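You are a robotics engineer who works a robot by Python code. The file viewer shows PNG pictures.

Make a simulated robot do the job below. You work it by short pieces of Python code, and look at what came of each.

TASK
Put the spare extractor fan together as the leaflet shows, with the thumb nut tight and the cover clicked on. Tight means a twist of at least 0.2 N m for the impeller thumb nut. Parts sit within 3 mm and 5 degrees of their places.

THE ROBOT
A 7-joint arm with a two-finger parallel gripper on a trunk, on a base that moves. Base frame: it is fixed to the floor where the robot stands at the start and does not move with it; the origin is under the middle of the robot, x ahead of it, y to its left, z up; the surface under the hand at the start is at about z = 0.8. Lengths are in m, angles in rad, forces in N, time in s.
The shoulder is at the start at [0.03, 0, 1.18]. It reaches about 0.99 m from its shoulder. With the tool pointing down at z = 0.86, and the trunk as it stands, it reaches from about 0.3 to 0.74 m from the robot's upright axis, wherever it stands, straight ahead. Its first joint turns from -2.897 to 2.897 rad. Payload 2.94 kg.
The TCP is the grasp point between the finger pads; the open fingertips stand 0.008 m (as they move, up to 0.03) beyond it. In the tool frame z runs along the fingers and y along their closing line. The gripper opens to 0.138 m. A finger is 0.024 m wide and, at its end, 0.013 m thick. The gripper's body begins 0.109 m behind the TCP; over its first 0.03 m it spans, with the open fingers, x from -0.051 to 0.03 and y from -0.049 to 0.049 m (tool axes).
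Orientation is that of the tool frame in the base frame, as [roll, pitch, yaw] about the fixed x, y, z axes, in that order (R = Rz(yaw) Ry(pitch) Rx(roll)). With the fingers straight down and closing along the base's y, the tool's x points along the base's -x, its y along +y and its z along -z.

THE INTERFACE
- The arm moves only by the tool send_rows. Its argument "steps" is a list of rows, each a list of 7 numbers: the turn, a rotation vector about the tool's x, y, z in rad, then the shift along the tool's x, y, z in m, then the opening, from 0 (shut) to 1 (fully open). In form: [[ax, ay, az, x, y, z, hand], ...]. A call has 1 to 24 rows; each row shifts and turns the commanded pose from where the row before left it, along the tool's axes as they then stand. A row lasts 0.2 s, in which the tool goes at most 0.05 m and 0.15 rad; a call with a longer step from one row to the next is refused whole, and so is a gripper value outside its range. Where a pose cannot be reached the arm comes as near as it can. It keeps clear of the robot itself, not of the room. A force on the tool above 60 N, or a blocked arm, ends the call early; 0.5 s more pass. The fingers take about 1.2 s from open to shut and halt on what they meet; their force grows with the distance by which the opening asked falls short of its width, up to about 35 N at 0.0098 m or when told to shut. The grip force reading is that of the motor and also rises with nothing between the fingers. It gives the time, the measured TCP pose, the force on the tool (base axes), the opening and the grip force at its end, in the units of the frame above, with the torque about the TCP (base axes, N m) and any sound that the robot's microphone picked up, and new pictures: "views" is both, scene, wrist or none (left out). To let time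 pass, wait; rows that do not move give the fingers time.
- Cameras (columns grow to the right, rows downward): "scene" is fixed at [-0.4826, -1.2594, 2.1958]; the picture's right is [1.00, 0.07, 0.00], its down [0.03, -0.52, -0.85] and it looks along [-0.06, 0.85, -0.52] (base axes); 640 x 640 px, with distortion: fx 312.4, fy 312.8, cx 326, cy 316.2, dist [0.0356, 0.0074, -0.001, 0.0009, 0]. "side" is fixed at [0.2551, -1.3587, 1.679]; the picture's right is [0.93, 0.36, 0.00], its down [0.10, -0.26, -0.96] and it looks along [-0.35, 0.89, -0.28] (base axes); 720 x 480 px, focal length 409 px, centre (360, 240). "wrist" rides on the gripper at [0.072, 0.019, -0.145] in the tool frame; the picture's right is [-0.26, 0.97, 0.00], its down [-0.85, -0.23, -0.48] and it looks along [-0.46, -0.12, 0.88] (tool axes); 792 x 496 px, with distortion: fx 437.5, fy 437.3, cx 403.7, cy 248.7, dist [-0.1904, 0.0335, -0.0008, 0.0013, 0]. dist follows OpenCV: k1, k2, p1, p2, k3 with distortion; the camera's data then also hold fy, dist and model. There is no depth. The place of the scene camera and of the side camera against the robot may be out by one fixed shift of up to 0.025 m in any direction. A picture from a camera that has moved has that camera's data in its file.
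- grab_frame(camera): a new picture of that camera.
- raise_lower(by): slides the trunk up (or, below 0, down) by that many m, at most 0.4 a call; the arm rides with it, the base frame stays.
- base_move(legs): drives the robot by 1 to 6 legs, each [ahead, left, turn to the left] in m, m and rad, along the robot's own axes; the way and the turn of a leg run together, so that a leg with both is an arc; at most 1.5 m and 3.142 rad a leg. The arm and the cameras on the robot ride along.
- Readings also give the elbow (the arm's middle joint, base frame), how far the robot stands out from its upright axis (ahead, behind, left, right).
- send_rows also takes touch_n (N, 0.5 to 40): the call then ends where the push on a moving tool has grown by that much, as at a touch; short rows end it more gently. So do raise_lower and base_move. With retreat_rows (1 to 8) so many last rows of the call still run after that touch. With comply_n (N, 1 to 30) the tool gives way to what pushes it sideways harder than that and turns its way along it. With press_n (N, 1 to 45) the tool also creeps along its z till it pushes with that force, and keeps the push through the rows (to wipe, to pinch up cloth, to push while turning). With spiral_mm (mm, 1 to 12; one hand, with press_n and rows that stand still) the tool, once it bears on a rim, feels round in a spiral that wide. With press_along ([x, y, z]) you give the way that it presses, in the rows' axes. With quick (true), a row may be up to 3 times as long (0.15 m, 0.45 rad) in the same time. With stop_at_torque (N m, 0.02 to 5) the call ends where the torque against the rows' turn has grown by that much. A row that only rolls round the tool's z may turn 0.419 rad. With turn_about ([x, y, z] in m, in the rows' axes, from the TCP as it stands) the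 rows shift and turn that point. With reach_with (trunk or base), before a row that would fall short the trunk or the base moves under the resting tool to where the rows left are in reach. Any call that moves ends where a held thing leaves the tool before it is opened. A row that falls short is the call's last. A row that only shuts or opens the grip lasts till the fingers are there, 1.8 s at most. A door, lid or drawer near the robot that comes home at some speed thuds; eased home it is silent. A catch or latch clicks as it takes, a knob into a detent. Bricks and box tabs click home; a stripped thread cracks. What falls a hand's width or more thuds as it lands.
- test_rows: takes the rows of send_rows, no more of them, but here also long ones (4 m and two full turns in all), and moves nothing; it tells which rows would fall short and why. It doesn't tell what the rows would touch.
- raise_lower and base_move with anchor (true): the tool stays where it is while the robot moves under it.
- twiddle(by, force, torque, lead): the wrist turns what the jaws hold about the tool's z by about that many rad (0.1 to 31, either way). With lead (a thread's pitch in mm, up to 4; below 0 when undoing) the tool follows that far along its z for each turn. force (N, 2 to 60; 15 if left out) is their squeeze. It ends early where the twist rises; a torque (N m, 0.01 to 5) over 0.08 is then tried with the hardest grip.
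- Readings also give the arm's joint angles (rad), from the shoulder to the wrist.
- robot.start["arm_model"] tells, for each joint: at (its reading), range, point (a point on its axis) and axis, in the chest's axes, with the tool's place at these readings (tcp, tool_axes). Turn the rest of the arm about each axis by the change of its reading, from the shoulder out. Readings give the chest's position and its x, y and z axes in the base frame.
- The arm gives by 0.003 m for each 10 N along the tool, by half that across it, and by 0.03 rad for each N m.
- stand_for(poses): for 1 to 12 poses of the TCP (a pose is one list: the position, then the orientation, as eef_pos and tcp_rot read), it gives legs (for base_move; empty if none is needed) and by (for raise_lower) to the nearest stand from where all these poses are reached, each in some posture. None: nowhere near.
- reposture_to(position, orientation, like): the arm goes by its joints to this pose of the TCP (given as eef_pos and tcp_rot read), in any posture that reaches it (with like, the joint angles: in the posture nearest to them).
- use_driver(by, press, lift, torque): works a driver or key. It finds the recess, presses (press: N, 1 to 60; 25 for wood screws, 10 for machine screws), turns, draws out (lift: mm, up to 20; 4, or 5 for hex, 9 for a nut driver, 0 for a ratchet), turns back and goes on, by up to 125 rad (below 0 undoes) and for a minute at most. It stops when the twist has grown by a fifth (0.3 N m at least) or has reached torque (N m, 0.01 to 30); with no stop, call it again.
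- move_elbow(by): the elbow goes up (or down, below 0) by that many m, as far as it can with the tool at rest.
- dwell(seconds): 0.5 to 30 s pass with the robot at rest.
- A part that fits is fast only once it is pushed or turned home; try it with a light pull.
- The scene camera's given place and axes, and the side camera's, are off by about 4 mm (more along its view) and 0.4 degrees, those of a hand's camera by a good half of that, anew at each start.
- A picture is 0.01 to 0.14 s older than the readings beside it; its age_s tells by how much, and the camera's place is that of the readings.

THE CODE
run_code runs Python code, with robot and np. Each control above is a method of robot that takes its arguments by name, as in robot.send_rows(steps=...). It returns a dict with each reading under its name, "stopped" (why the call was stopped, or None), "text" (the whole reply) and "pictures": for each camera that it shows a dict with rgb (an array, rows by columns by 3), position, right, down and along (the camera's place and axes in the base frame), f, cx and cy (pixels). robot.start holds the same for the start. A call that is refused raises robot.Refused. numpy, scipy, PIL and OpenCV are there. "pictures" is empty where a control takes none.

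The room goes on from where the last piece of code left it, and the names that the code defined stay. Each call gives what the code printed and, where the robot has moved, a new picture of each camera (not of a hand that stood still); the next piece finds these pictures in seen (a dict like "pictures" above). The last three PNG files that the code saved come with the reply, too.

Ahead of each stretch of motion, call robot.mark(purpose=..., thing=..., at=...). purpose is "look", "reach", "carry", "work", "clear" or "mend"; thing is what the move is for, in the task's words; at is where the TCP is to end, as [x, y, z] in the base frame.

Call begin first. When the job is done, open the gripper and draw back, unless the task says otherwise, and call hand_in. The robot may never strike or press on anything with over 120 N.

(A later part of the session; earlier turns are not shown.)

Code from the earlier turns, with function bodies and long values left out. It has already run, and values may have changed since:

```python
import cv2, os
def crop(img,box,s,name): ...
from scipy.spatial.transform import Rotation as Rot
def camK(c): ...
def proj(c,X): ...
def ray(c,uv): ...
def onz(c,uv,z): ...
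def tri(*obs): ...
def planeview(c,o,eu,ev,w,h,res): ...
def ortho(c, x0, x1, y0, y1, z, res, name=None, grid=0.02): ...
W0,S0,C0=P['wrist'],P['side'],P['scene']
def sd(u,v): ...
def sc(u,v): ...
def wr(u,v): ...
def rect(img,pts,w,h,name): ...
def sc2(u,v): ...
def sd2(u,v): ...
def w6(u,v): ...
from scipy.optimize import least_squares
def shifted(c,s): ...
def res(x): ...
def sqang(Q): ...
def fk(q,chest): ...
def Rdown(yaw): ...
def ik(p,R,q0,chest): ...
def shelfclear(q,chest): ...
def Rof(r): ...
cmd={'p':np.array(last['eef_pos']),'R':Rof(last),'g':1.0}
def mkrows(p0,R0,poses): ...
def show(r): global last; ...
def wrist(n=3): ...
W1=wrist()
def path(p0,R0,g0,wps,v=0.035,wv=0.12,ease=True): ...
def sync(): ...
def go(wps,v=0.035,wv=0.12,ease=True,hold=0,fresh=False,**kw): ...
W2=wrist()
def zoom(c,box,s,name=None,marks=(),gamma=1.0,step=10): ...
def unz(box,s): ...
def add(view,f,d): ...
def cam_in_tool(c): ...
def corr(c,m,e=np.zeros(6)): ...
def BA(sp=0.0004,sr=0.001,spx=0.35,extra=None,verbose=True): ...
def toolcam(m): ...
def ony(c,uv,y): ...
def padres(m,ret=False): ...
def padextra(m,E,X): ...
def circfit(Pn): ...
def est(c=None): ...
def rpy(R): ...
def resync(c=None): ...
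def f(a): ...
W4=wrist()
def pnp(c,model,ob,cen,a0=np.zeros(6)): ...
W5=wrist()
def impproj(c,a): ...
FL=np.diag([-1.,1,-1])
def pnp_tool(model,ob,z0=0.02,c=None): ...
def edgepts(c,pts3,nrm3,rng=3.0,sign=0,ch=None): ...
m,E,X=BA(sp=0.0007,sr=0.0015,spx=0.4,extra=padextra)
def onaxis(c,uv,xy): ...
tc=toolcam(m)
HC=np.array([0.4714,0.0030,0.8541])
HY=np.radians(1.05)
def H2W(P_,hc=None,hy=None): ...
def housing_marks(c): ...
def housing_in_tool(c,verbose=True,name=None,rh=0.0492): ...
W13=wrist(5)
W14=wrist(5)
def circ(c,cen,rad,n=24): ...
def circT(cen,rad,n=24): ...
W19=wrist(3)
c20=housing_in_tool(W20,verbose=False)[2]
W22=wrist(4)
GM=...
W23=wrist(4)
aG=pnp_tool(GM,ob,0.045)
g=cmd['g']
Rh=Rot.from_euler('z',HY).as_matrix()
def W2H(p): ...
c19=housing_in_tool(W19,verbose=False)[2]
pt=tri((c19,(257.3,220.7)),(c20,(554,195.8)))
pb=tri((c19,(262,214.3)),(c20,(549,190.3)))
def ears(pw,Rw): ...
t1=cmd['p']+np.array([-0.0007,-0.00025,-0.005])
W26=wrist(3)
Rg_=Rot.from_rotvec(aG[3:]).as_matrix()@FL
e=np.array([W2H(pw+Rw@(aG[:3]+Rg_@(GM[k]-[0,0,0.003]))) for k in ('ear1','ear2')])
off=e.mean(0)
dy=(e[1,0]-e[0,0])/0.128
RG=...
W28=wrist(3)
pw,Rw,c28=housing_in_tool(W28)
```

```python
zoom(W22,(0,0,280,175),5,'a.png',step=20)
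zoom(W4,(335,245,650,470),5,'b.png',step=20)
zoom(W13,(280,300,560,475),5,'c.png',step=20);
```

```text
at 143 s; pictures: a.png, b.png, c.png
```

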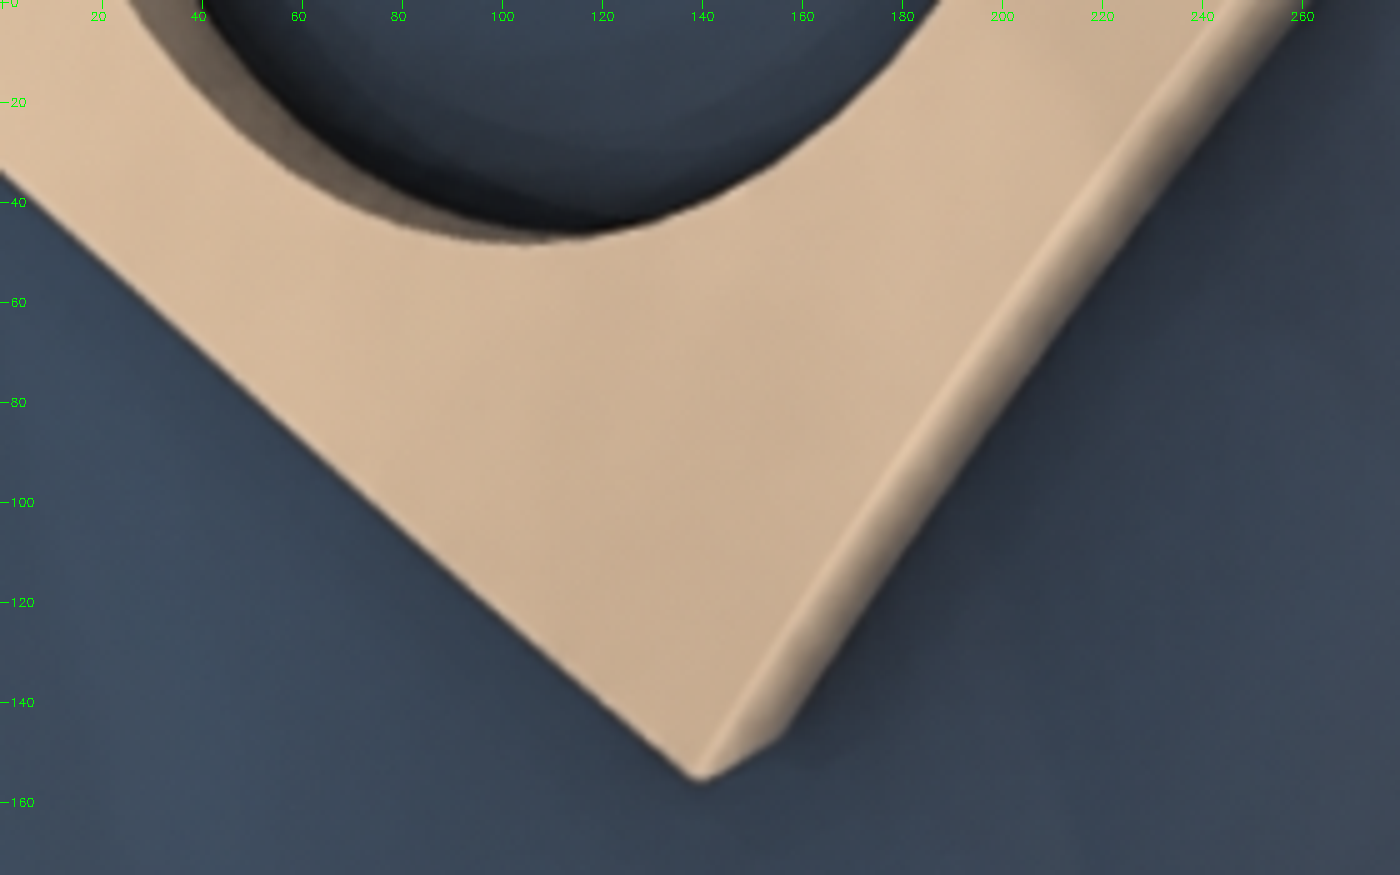

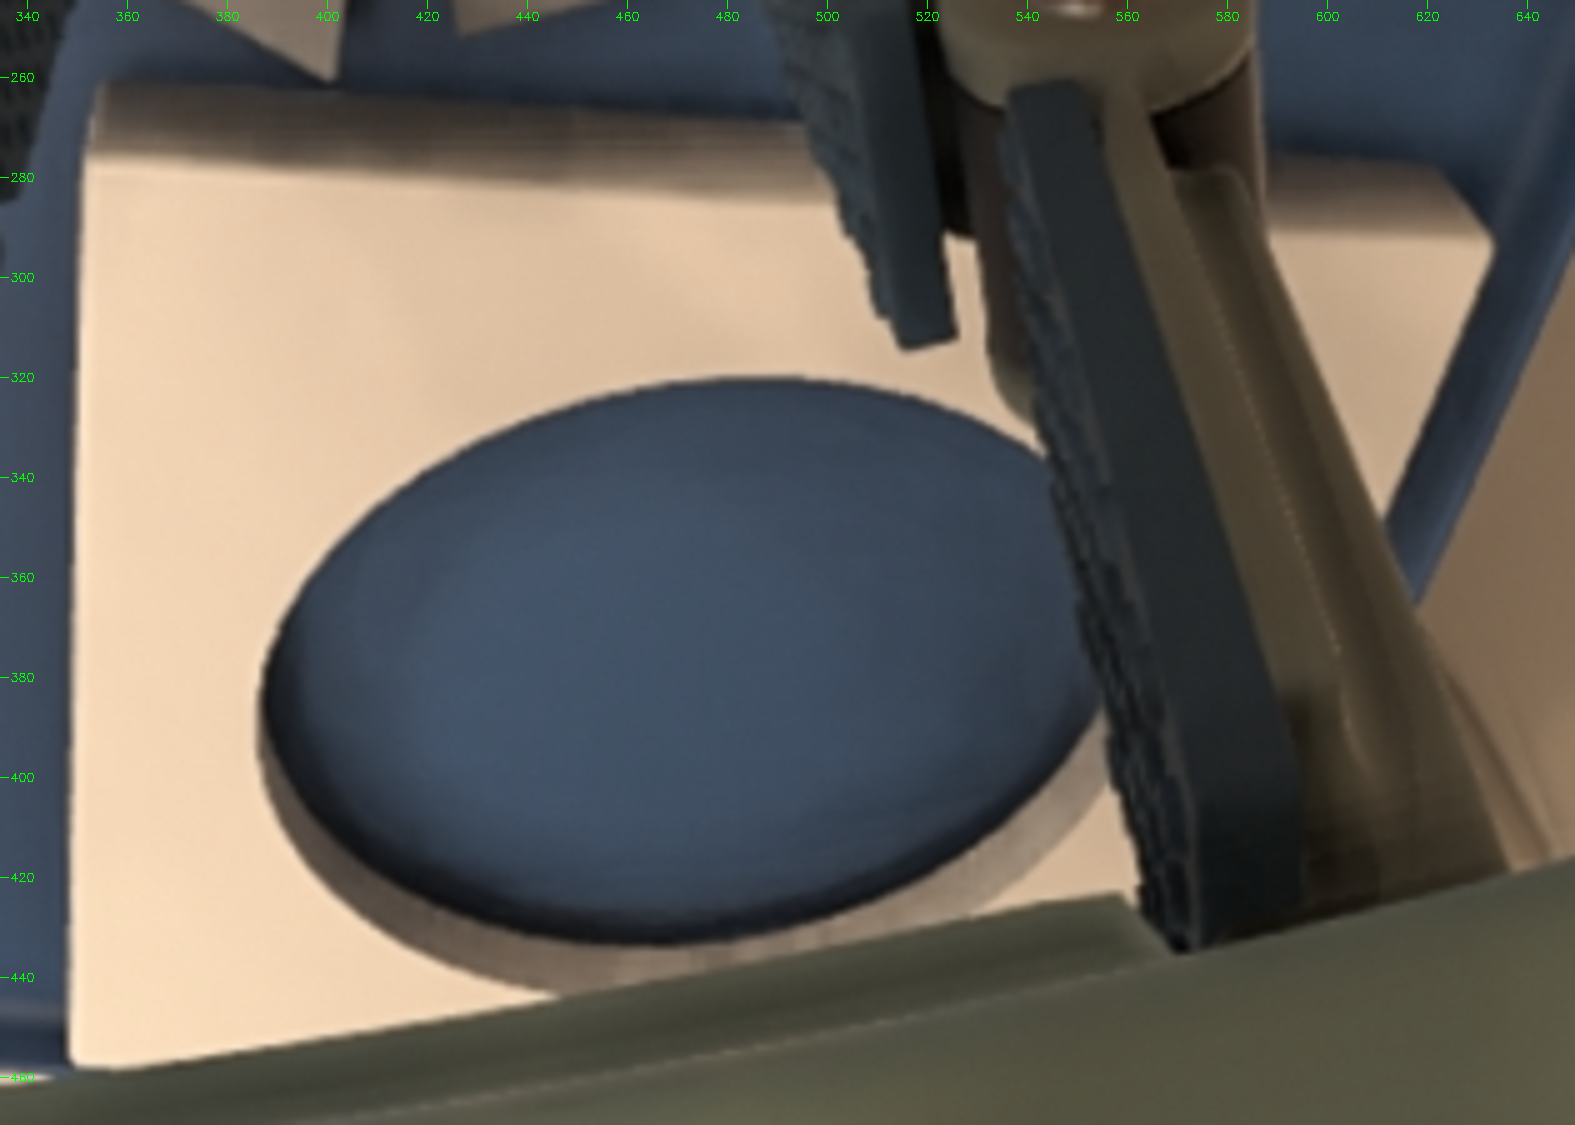

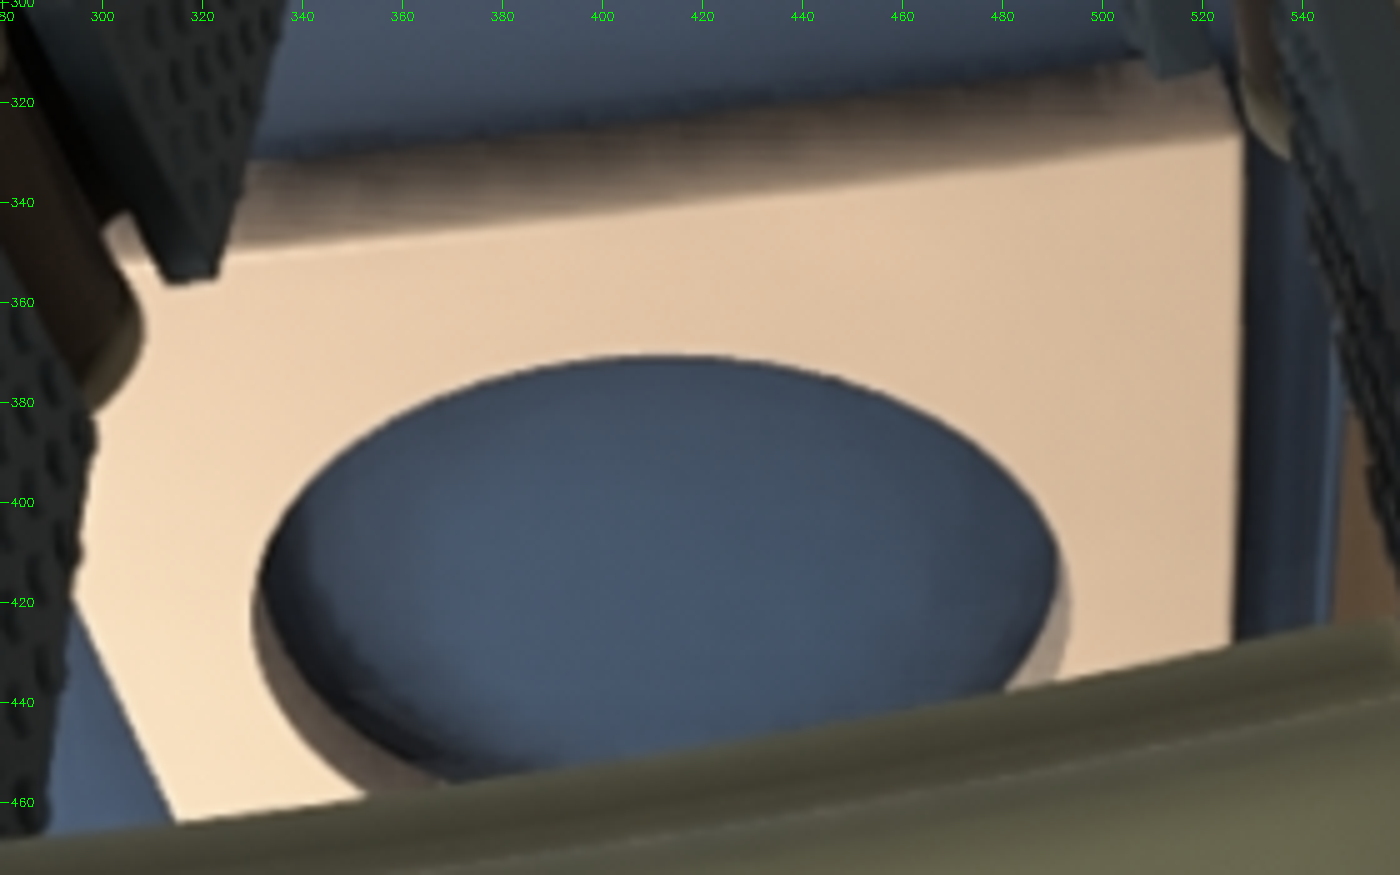

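```python
u22=unz((0,0),5); u4=unz((335,245),5); u13=unz((280,300),5)
c22=corr(W22,m); c13=corr(W13,m); c4=corr(W4,m,E['W4'])
print('NR top',tri((c22,u22(699,782)),(c4,u4(84,155))))
print('NR bot',tri((c22,u22(783,738)),(c4,u4(104,82))))
print('NL top',tri((c13,u13(1245,133)),(c4,u4(1497,243))))
for z in (0.820,0.822):
    print(z,'NR',onz(c22,u22(699,782),z),onz(c4,u4(84,155),z),'NL',onz(c4,u4(1497,243),z),'FR',onz(c4,u4(70,1068),z))
    h4=onz(c4,np.array([u4(*p) for p in [(770,376),(1000,428),(500,430),(330,545),(257,720),(300,860),(420,950),(540,993),(1060,845)]]),z); print(circfit(h4))
    h22=onz(c22,np.array([u22(*p) for p in [(135,10),(235,125),(380,218),(520,245),(660,218),(800,145),(935,5)]]),z); print(circfit(h22))
# depth of the hole's wall
for z in (0.808,0.810,0.812):
    h=onz(c4,np.array([u4(*p) for p in [(650,945),(400,882),(900,893),(1050,785),(290,785)]]),z); print(z,np.linalg.norm(h[:,:2]-circfit(onz(c4,np.array([u4(*p) for p in [(770,376),(1000,428),(500,430),(330,545),(257,720),(300,860),(420,950),(540,993),(1060,845)]]),0.821))[0],axis=1))
# plate thickness, wood top
print(W2H(tri((c19,(163.5,16.5)),(c20,(162,20.5)))[0]))
zoom(W1,(190,160,370,420),5,'a.png',step=20);
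```

```text
NR top (array([0.4787, 0.3691, 0.8218]), [0.0004, 0.0004])
NR bot (array([0.4792, 0.3691, 0.8054]), [0.0002, 0.0002])
NL top (array([0.4661, 0.5237, 0.8222]), [0.0003, 0.0003])
0.82 NR [0.4776 0.37   0.82  ] [0.4797 0.3686 0.82  ] NL [0.4677 0.5257 0.82  ] FR [0.6365 0.3808 0.82  ]
(array([0.5524, 0.4536]), np.float64(0.05627149117519595))
(array([0.5492, 0.4545]), np.float64(0.05621791957566602))
0.822 NR [0.4789 0.3695 0.822 ] [0.4785 0.3687 0.822 ] NL [0.4666 0.5242 0.822 ] FR [0.6336 0.3807 0.822 ]
(array([0.5504, 0.4528]), np.float64(0.055686507283296535))
(array([0.5499, 0.4532]), np.float64(0.055660550000151035))
0.808 [0.0595 0.058  0.0605 0.0596 0.0577]
0.81 [0.0569 0.0562 0.058  0.0578 0.0568]
0.812 [0.0544 0.0545 0.0556 0.0559 0.0559]
[-0.0008 -0.0008  0.1884]
at 143 s; pictures: a.png
```

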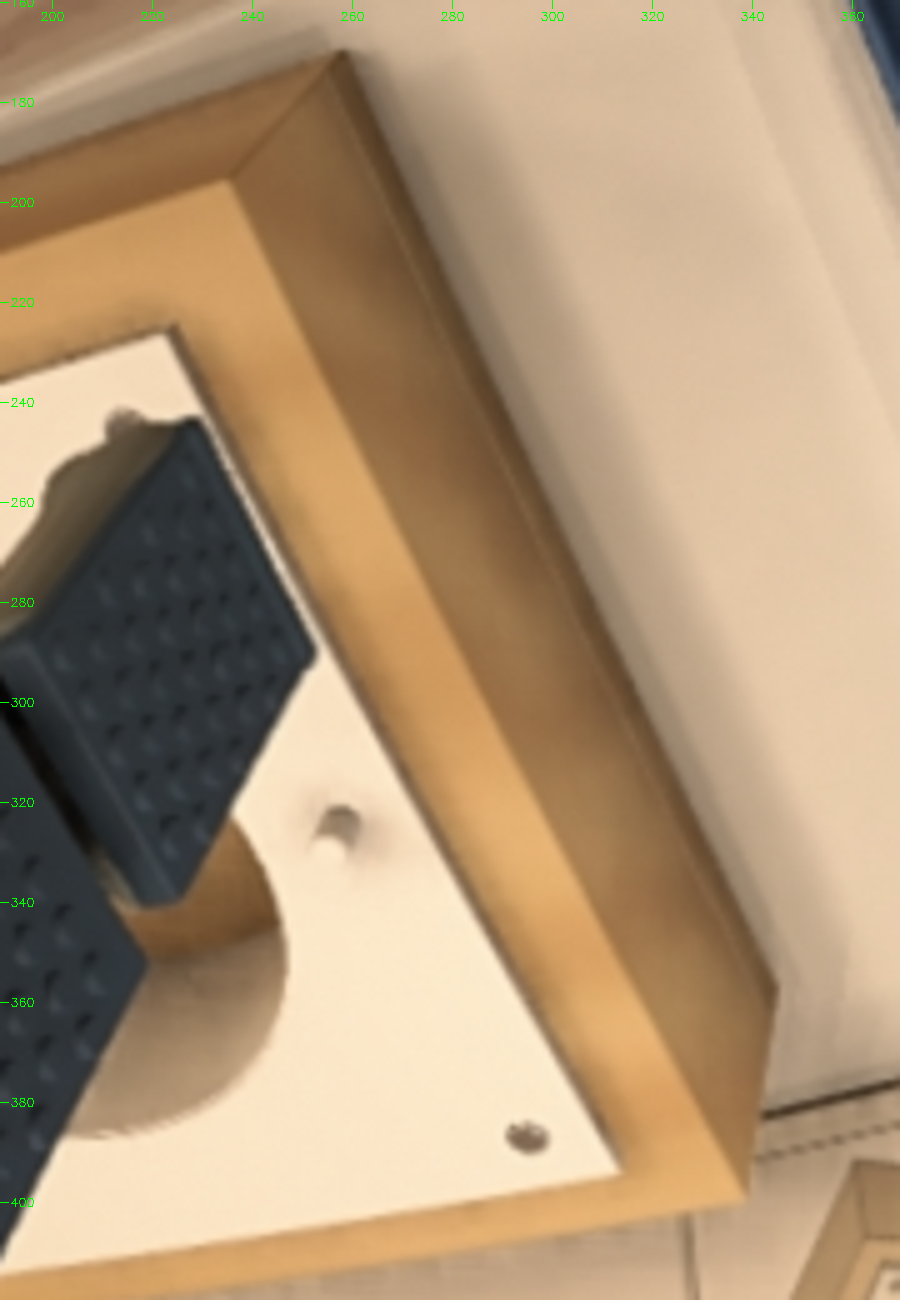

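```python
robot.mark(purpose='clear',thing='guard',at=[0.471,0.004,0.93])
r=show(robot.send_rows(steps=[[0,0,0,0,0,-0.003,0.26],[0,0,0,0,0,0,0.34]])); cmd['g']=0.34
W29=wrist(3); resync(W29)
p0=cmd['p'].copy()
CC=np.array([0.550,0.453,0.8218]); CY=np.radians(4.4)
gp=CC+Rot.from_euler('z',CY).as_matrix()@np.array([-0.0662,0,0]); yC=CY+np.pi/2
robot.mark(purpose='reach',thing='cover',at=[float(gp[0]),float(gp[1]),0.8453])
wps=[([p0[0],p0[1],0.926],Rdown(HY+0.02),0.34),([0.468,0.05,0.934],Rdown(0.2),0.34),([0.478,0.38,0.905],Rdown(yC-0.15),0.35),([gp[0],gp[1]-0.006,0.885],Rdown(yC),0.35),([gp[0],gp[1],0.870],Rdown(yC),0.35)]
r=go(wps,v=0.032,wv=0.135,views='none')
W30=wrist(4); print(est(W30)[0],rpy(est(W30)[1]))
c30=corr(W30,m)
def cover_pts(a=0.078,rh=0.0557,n=9):
    t=np.linspace(-a,a,n); return np.array([[x,b,0] for x in t for b in (-a,a)]+[[b,x,0] for x in t for b in (-a,a)]+[[rh*np.cos(x),rh*np.sin(x),0] for x in np.arange(0,6.28,0.26)])
zoom(W30,(0,0,792,496),2,'a.png',step=50,marks=list(proj(c30,H2W(cover_pts(),CC,CY))));
zoom(W29,(220,50,600,330),3,'b.png',gamma=0.8,step=20);
```

```text
t 143.5 p [0.4719, 0.0042, 0.9031] rpy [-0.21 -0.17  0.84] F [0.9, -0.1, -0.5] M [-0.01, 0.01, -0.01] w 0.0462 gf 0.0 stop None
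   q [-0.127, 0.36, -0.138, 1.948, 0.061, 0.836, -0.058] chest [-0.0003, 0.0005, 1.0584] shelf 0.141
   extra {"joints allow a turn about the tool's z of": [3.84, -3.84]}
est [0.4714 0.0038 0.9042] [-0.18 -0.16  0.75]
t 147.6 p [0.483, 0.4481, 0.8707] rpy [ 0.15 -0.23 94.51] F [-1.1, 0.0, 0.1] M [0.0, 0.02, -0.01] w 0.0474 gf 0.0 stop None
   q [-0.623, 0.922, 0.302, 1.091, -0.257, 1.162, -0.737] chest [-0.0004, 0.0004, 1.0585] shelf 0.141
   extra {"joints allow a turn about the tool's z of": [4.189, -2.443]}
   err mm [-1.   0.2  0.7]
[0.4833 0.4478 0.8708] [ 0.11 -0.28 94.47]
at 148 s; pictures: scene, wrist, side, a.png, b.png
```

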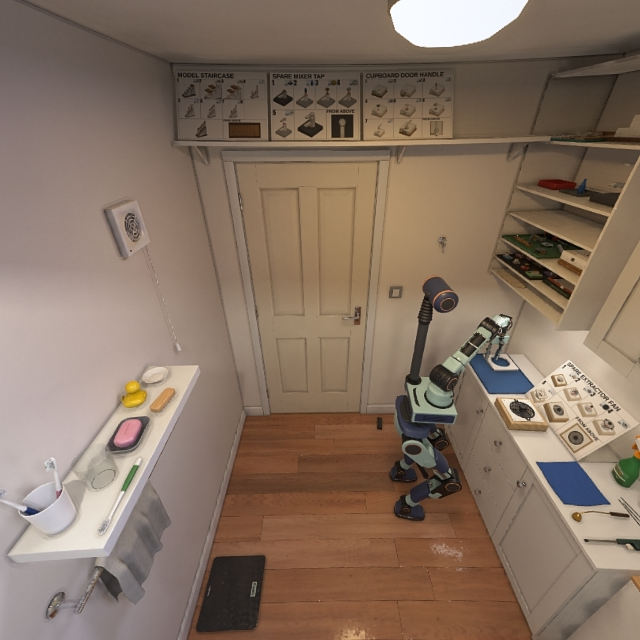

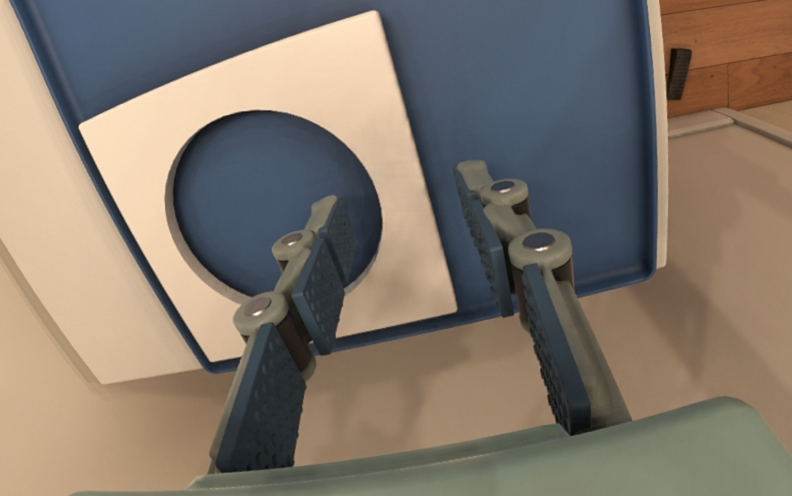

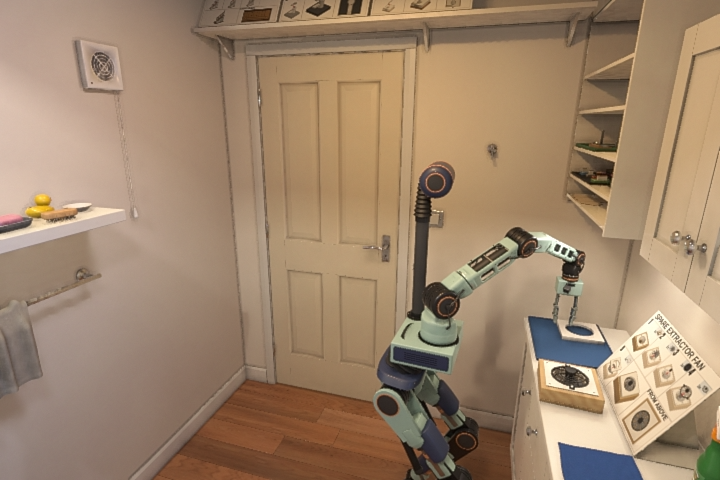

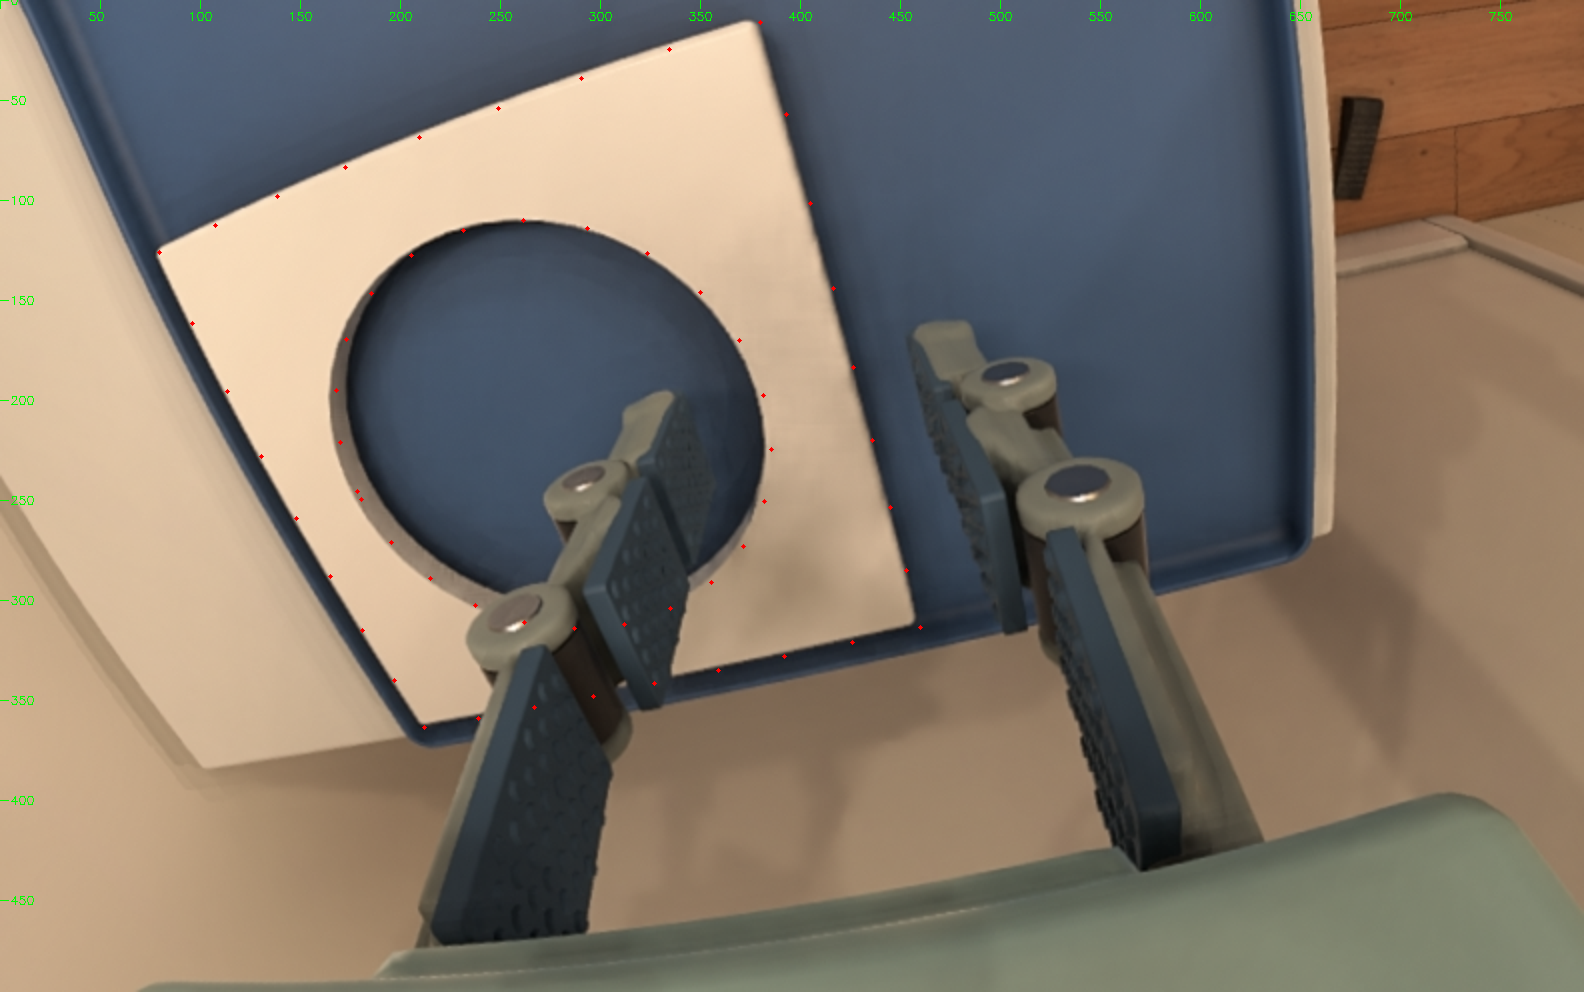

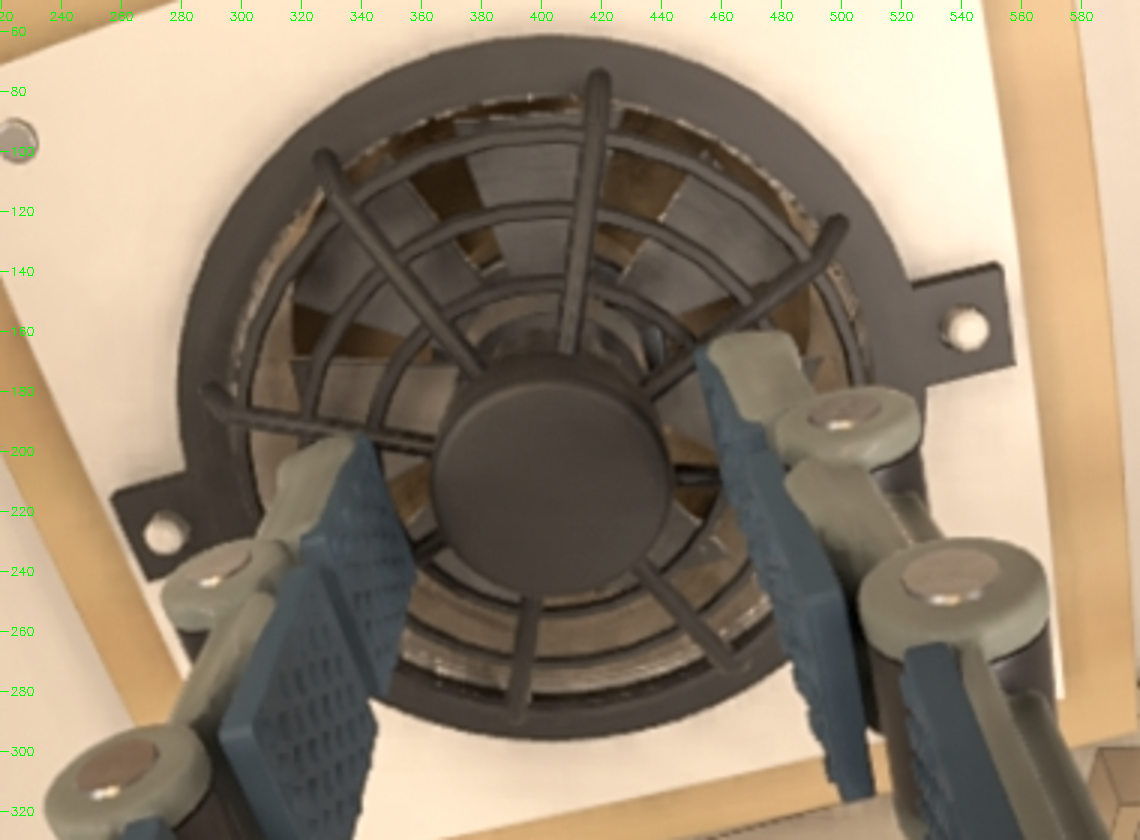

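```python
def cover_model(a,rh):
    t=np.linspace(-0.07,0.07,29); Pm=[];Nm=[];kind=[]
    for sg in (-1,1):
        Pm+=[[x,sg*a,0] for x in t]; Nm+=[[0,sg,0]]*len(t); kind+=[1 if sg>0 else 2]*len(t)
        Pm+=[[sg*a,x,0] for x in t]; Nm+=[[sg,0,0]]*len(t); kind+=[3 if sg>0 else 4]*len(t)
    an=np.arange(0,2*np.pi,0.07)
    Pm+=[[rh*np.cos(x),rh*np.sin(x),0] for x in an]; Nm+=[[-np.cos(x),-np.sin(x),0] for x in an]; kind+=[0]*len(an)
    return np.array(Pm,float),np.array(Nm,float),np.array(kind)
# cover frame: x to the far side, y to the left, z up, origin at the top's centre
RC0=Rdown(np.pi/2).T
def cover_pose(a): return a[:3],Rot.from_rotvec(a[3:6]).as_matrix()@RC0
CS=[0.078,0.0557]
def fingermask(w):
    msk=np.zeros((496,792),np.uint8)
    sh=(0.047-w)/2*2400*0.9
    L=np.array([(345,188),(362,240),(350,300),(340,360),(318,380),(298,470),(200,475),(226,320),(265,235),(305,195)],float); L[:,0]+=sh*np.array([1,1,1,1,1,1,1,1,1,1.])
    Rr=np.array([(448,155),(492,153),(535,185),(580,240),(640,420),(555,440),(490,325),(455,215)],float); Rr[:,0]-=sh
    cv2.fillPoly(msk,[L.astype(np.int32),Rr.astype(np.int32)],1)
    cv2.fillPoly(msk,[np.array([(60,485),(190,468),(560,415),(730,390),(792,450),(792,496),(60,496)],np.int32)],1)
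    return msk
def cover_fit(c,a0,free=False,rngs=(4,2,1.5),prior=None,name=None,use=(0,1,2,3,4),minsc=5):
    cam=dict(toolcam(m)); cam['rgb']=c['rgb']; msk=fingermask(c['w'])
    x=np.r_[a0[:6],CS]
    for rng in rngs:
        Pm,Nm,kind=cover_model(*x[6:8]); p,R=cover_pose(x)
        Pt=p+Pm@R.T; Nt=Nm@R.T
        uv,sc_=edgepts(cam,Pt,Nt,rng=rng,sign=-1,ch=[0.6,0.4,0])
        ii=np.clip(np.round(uv).astype(int),0,[791,495])
        ok=(sc_>minsc)&(msk[ii[:,1],ii[:,0]]==0)&np.isin(kind,use)
        tt=proj(cam,Pt+0.001*np.cross(Nt,[0,0,1.]))-proj(cam,Pt); tt/=np.linalg.norm(tt,axis=1,keepdims=True); nn=np.stack([-tt[:,1],tt[:,0]],1)
        def f(x_):
            Pm_=cover_model(*(x_[6:8] if free else CS))[0]; p,R=cover_pose(x_)
            r=((proj(cam,p+Pm_[ok]@R.T)-uv[ok])*nn[ok]).sum(1)/0.3
            r=np.r_[r,(x_[6:8]-CS)/0.002]
            if prior is not None: r=np.r_[r,prior(x_)]
            return r
        s_=least_squares(f,x,loss='cauchy',x_scale=0.001); x=s_.x
    rs=s_.fun[:ok.sum()]*0.3
    print('cover n',ok.sum(),{int(k):(int((kind[ok]==k).sum()),round(float(np.median(rs[kind[ok]==k])),2)) for k in np.unique(kind[ok])},'mad',np.median(np.abs(rs)).round(2),'p mm',x[:3]*1000,'rot deg',np.degrees(x[3:6]),'size',x[6:]*1000)
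    if name: zoom(c,(0,0,792,496),2,name,step=50,marks=list(uv[ok]))
    return x
pe,Re=est(W30)
p_=Re.T@(CC-pe); a0=np.r_[p_+[0.0005,-0.001,0],0,0,0]
xc=cover_fit(W30,a0,free=True,prior=lambda x:[(x[2]-p_[2])/0.0002],name='a.png')
p,R=cover_pose(xc); print('world',pe+Re@p,Rot.from_matrix(Re@R).as_euler('xyz',degrees=True))
```

```text
cover n 170 {0: (71, 0.01), 1: (12, 0.07), 2: (29, 0.07), 3: (29, 0.67), 4: (29, -0.21)} mad 0.16 p mm [  0.679  -67.8268  48.8669] rot deg [ 0.0127  1.2483 -0.0301] size [78.3142 55.6977]
world [0.5508 0.4527 0.8218] [-0.9689  0.1023  4.5054]
at 148 s; pictures: a.png
```

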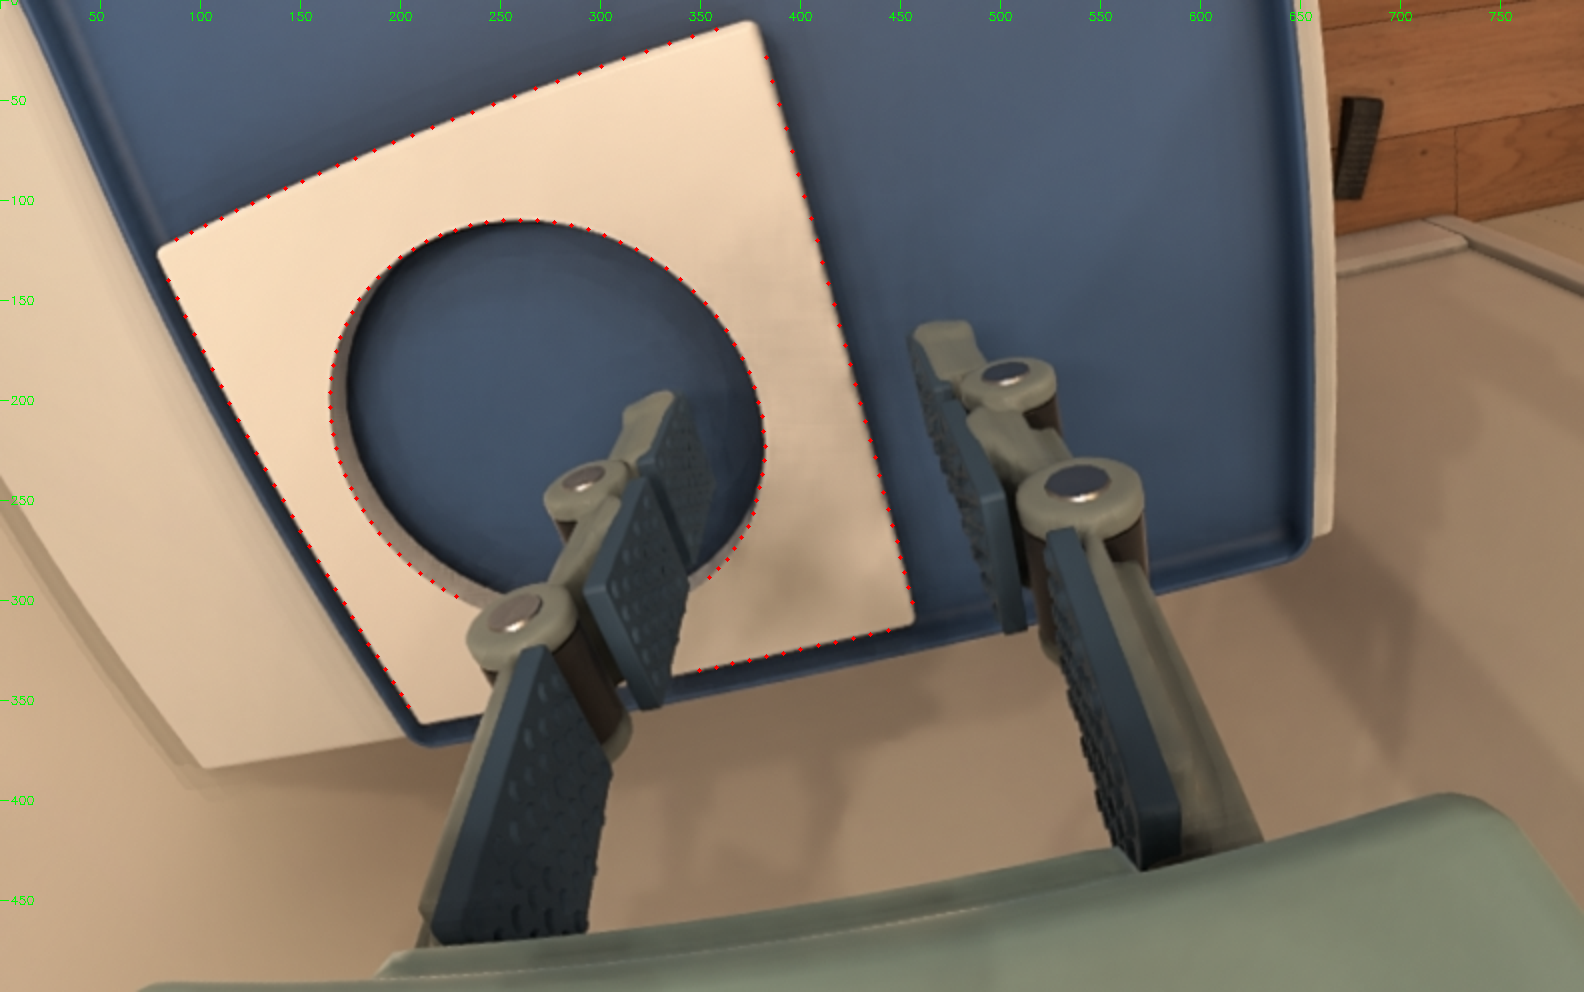

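```python
CS=[0.0785,0.0557,0.0015]
def cover_sil(x,cs):
    a,rh,rc=cs
    Pm,Nm,kind=cover_model(a,rh); p,R=cover_pose(x)
    cp=R.T@(toolcam(m)['position']-p)
    o=kind>0; C_=Pm[o]-rc*Nm[o]-[0,0,rc]
    v=C_-cp; vn=(v*Nm[o]).sum(1); vz=v[:,2]; L=np.hypot(vn,vz)
    nn,nz=-vz/L,vn/L
    P2=C_+rc*(nn[:,None]*Nm[o]+nz[:,None]*np.array([0,0,1.]))
    side=nz<0   # the side face is in view: the outline is its lower edge
    P2[side]=Pm[o][side]-[0,0,0.016]
    Pm=Pm.copy(); Pm[o]=P2
    return p+Pm@R.T,Nm@R.T,kind
def cover_fit(c,a0,free=False,rngs=(4,2,1.5),prior=None,name=None,use=(0,1,2,3,4),minsc=5,sign=-1):
    cam=dict(toolcam(m)); cam['rgb']=c['rgb']; msk=fingermask(c['w'])
    x=np.r_[a0[:6],CS]
    for rng in rngs:
        Pt,Nt,kind=cover_sil(x,x[6:])
        uv,sc_=edgepts(cam,Pt,Nt,rng=rng,sign=sign,ch=[0.4,0.4,0.2])
        ii=np.clip(np.round(uv).astype(int),0,[791,495])
        ok=(sc_>minsc)&(msk[ii[:,1],ii[:,0]]==0)&np.isin(kind,use)
        tt=proj(cam,Pt+0.001*np.cross(Nt,[0,0,1.]))-proj(cam,Pt); tt/=np.linalg.norm(tt,axis=1,keepdims=True); nn=np.stack([-tt[:,1],tt[:,0]],1)
        def f(x_):
            Pt_=cover_sil(x_,x_[6:] if free else CS)[0]
            r=((proj(cam,Pt_[ok])-uv[ok])*nn[ok]).sum(1)/0.3
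            r=np.r_[r,(x_[6:]-CS)/0.002]
            if prior is not None: r=np.r_[r,prior(x_)]
            return r
        s_=least_squares(f,x,loss='soft_l1',x_scale=0.001); x=s_.x
    rs=s_.fun[:ok.sum()]*0.3
    print('cover n',ok.sum(),{int(k):(int((kind[ok]==k).sum()),round(float(np.median(rs[kind[ok]==k])),2)) for k in np.unique(kind[ok])},'mad',np.median(np.abs(rs)).round(2),'p mm',x[:3]*1000,'rot deg',np.degrees(x[3:6]),'size',x[6:]*1000)
    if name: zoom(c,(0,0,792,496),2,name,step=50,marks=list(uv[ok]))
    return x
for use in ((0,1,2,3,4),(0,1,2,3)):
    xc=cover_fit(W30,xc,free=True,prior=lambda x:[(x[2]-p_[2])/0.00005],use=use)
    p,R=cover_pose(xc); print('world',pe+Re@p,Rot.from_matrix(Re@R).as_euler('xyz',degrees=True))
zoom(W30,(340,0,470,130),8,'a.png');
```

```text
cover n 171 {0: (72, -0.0), 1: (12, -0.04), 2: (29, -0.1), 3: (29, 0.0), 4: (29, 0.1)} mad 0.09 p mm [  0.7932 -68.2254  48.8661] rot deg [ 0.1273  0.4    -0.084 ] size [78.2421 55.6459  1.7856]
world [0.5512 0.4526 0.8218] [-0.1205 -0.0126  4.559 ]
cover n 142 {0: (72, 0.0), 1: (12, -0.0), 2: (29, 0.0), 3: (29, -0.0)} mad 0.1 p mm [  0.7221 -68.1918  48.8657] rot deg [ 0.1458  0.4857 -0.0366] size [78.3607 55.6685  2.0118]
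world [0.5512 0.4527 0.8218] [-0.2063 -0.0311  4.5117]
at 148 s; pictures: a.png
```

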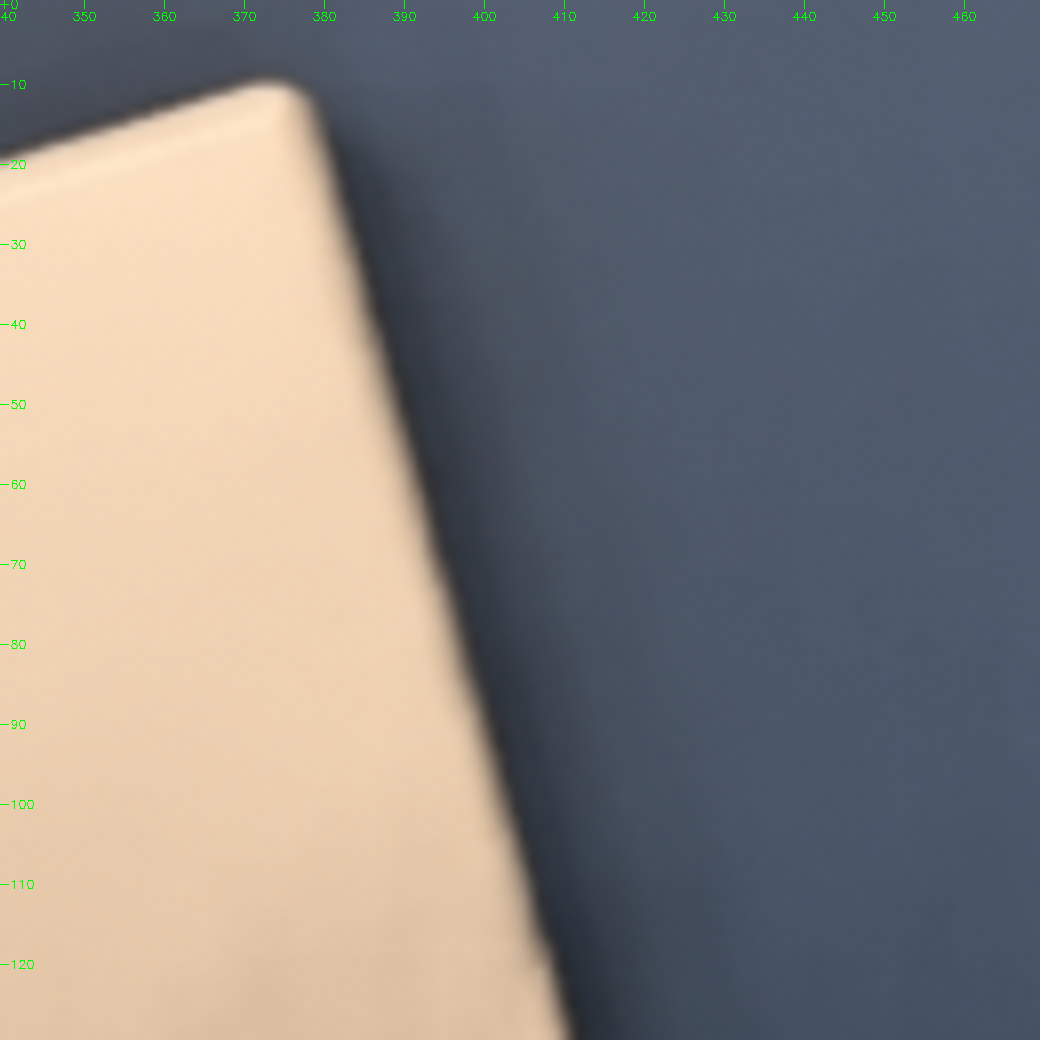

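```python
def estcam(c):
    pe,Re=est(c); K,d,Rt_,pt_=camK(toolcam(m)); cc=dict(c)
    cc['position']=pe+Re@pt_; cc['right'],cc['down'],cc['along']=Rt_@Re.T
    return cc
def sil_world(pw,yaw,cs,campos):
    a,rh,rc=cs; Pm,Nm,kind=cover_model(a,rh); R=Rot.from_euler('z',yaw).as_matrix(); cp=R.T@(campos-pw)
    o=kind>0; C_=Pm[o]-rc*Nm[o]-[0,0,rc]; v=C_-cp; vn=(v*Nm[o]).sum(1); vz=v[:,2]; L=np.hypot(vn,vz); nn,nz=-vz/L,vn/L
    Pm=Pm.copy(); Pm[o]=C_+rc*(nn[:,None]*Nm[o]+nz[:,None]*np.array([0,0,1.]))
    vis=np.ones(len(Pm),bool); vis[o]=nz>-0.01
    return pw+Pm@R.T,Nm@R.T,vis
views=[W0,W2,W4,W5,W13,W14,W22,W23,W30]; cams=[estcam(c) for c in views]
x=np.r_[0.5512,0.4526,0.8218,np.radians(4.5),0.0783,0.0557,0.0019,np.zeros(6*len(views))]
for rng in (4,2,1.5):
    D=[]
    for i,c in enumerate(cams):
        cc=corr(c,np.zeros(6),x[7+6*i:13+6*i]); Pw,Nw,vis=sil_world(x[:3],x[3],x[4:7],cc['position'])
        uv,sc_=edgepts(cc,Pw,Nw,rng=rng,sign=-1,ch=[0.4,0.4,0.2]); ii=np.clip(np.round(uv).astype(int),0,[791,495])
        msk=fingermask(c.get('w',0.138)) if i else np.zeros((496,792),np.uint8)
        if i==0: cv2.fillPoly(msk,[np.array([(575,145),(700,165),(792,225),(792,420),(630,420),(630,270),(575,220)],np.int32)],1)
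        msk=cv2.dilate(msk,np.ones((13,13),np.uint8))
        ok=vis&(sc_>6)&(msk[ii[:,1],ii[:,0]]==0)
        tt=proj(cc,Pw+0.001*np.cross(Nw,[0,0,1.]))-proj(cc,Pw); tt/=np.linalg.norm(tt,axis=1,keepdims=True)+1e-12
        D.append((ok,uv,np.stack([-tt[:,1],tt[:,0]],1)))
    def f(x_):
        r=[]
        for i,(c,(ok,uv,nn)) in enumerate(zip(cams,D)):
            e=x_[7+6*i:13+6*i]; cc=corr(c,np.zeros(6),e); Pw=sil_world(x_[:3],x_[3],x_[4:7],cc['position'])[0]
            r+=[((proj(cc,Pw[ok])-uv[ok])*nn[ok]).sum(1)/0.8,e[:3]/0.0005,e[3:]/0.001]
        return np.concatenate(r)
    s_=least_squares(f,x,loss='soft_l1',x_scale=0.001); x=s_.x
print([int(d[0].sum()) for d in D]); print(x[:3],np.degrees(x[3]),x[4:7]*1000,np.sqrt(np.diag(np.linalg.inv(s_.jac.T@s_.jac)))[:7]*1000)
print(x[7:].reshape(-1,6)*1000)
xm=x.copy()
```

```text
[13, 39, 60, 42, 48, 19, 46, 38, 137]
[0.5507 0.4523 0.8218] 4.537100883352675 [78.2933 55.6017  1.9539] [0.3795 0.276  0.4062 1.3377 0.1959 0.131  0.2974]
[[-0.0097 -0.0007  0.0085  0.0206  0.0091  0.024 ]
 [-0.278  -0.9516  0.0299 -0.333   0.334   0.0628]
 [-0.0778 -0.0552  0.1251  0.0599  0.1036  0.1533]
 [ 0.2215  1.0326  0.0098  0.4884 -0.0991  0.2079]
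 [ 0.3897  0.1416 -0.2062  0.2349 -0.3243  0.1702]
 [-0.0126  0.1253 -0.0425  0.1338  0.0094 -0.011 ]
 [ 0.1106  0.1264  0.294   0.2057 -0.2777 -0.0535]
 [-0.1054 -0.4978 -0.2248 -0.2246  0.1042 -0.2856]
 [ 0.3102 -0.3765 -0.1623  0.1769 -0.4609 -0.5257]]
at 148 s; pictures: none, as the robot has not moved
```

```python
CS=[0.0783,0.05563,0.0019]
d=Re@np.array([xc[0],xc[1]+0.0663,xc[2]-0.0235])
tgt=cmd['p']+d+[0,0,0.0004]; t1=tgt.copy(); t1[2]=0.859
r=go([(t1,cmd['R'],0.33),(tgt,cmd['R'],0.29)],v=0.008,views='none',touch_n=3)
W31=wrist(4); print(est(W31)[0],rpy(est(W31)[1]))
xc1=cover_fit(W31,np.r_[0,-0.0663,0.0235,xc[3:6]],rngs=(6,3,1.5),name='a.png')
```

```text
t 149.2 p [0.4852, 0.4477, 0.8475] rpy [ 0.15 -0.34 94.4 ] F [0.1, 0.0, -0.6] M [0.0, -0.02, -0.01] w 0.0407 gf 0.1 stop None
   q [-0.623, 0.951, 0.297, 1.107, -0.262, 1.117, -0.733] chest [-0.0003, 0.0005, 1.0585] shelf 0.154
   extra {"joints allow a turn about the tool's z of": [4.189, -2.618]}
   err mm [-0.7  0.2  2.5]
[0.4845 0.4478 0.8467] [ 0.19 -0.36 94.42]
cover n 173 {0: (72, 0.08), 1: (14, 0.0), 2: (29, -0.0), 3: (29, 0.01), 4: (29, 0.02)} mad 0.1 p mm [  0.429  -67.5246  24.2141] rot deg [ 0.1464  0.4839 -0.1201] size [78.3  55.63  1.9 ]
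at 149 s; pictures: scene, wrist, side, a.png
```

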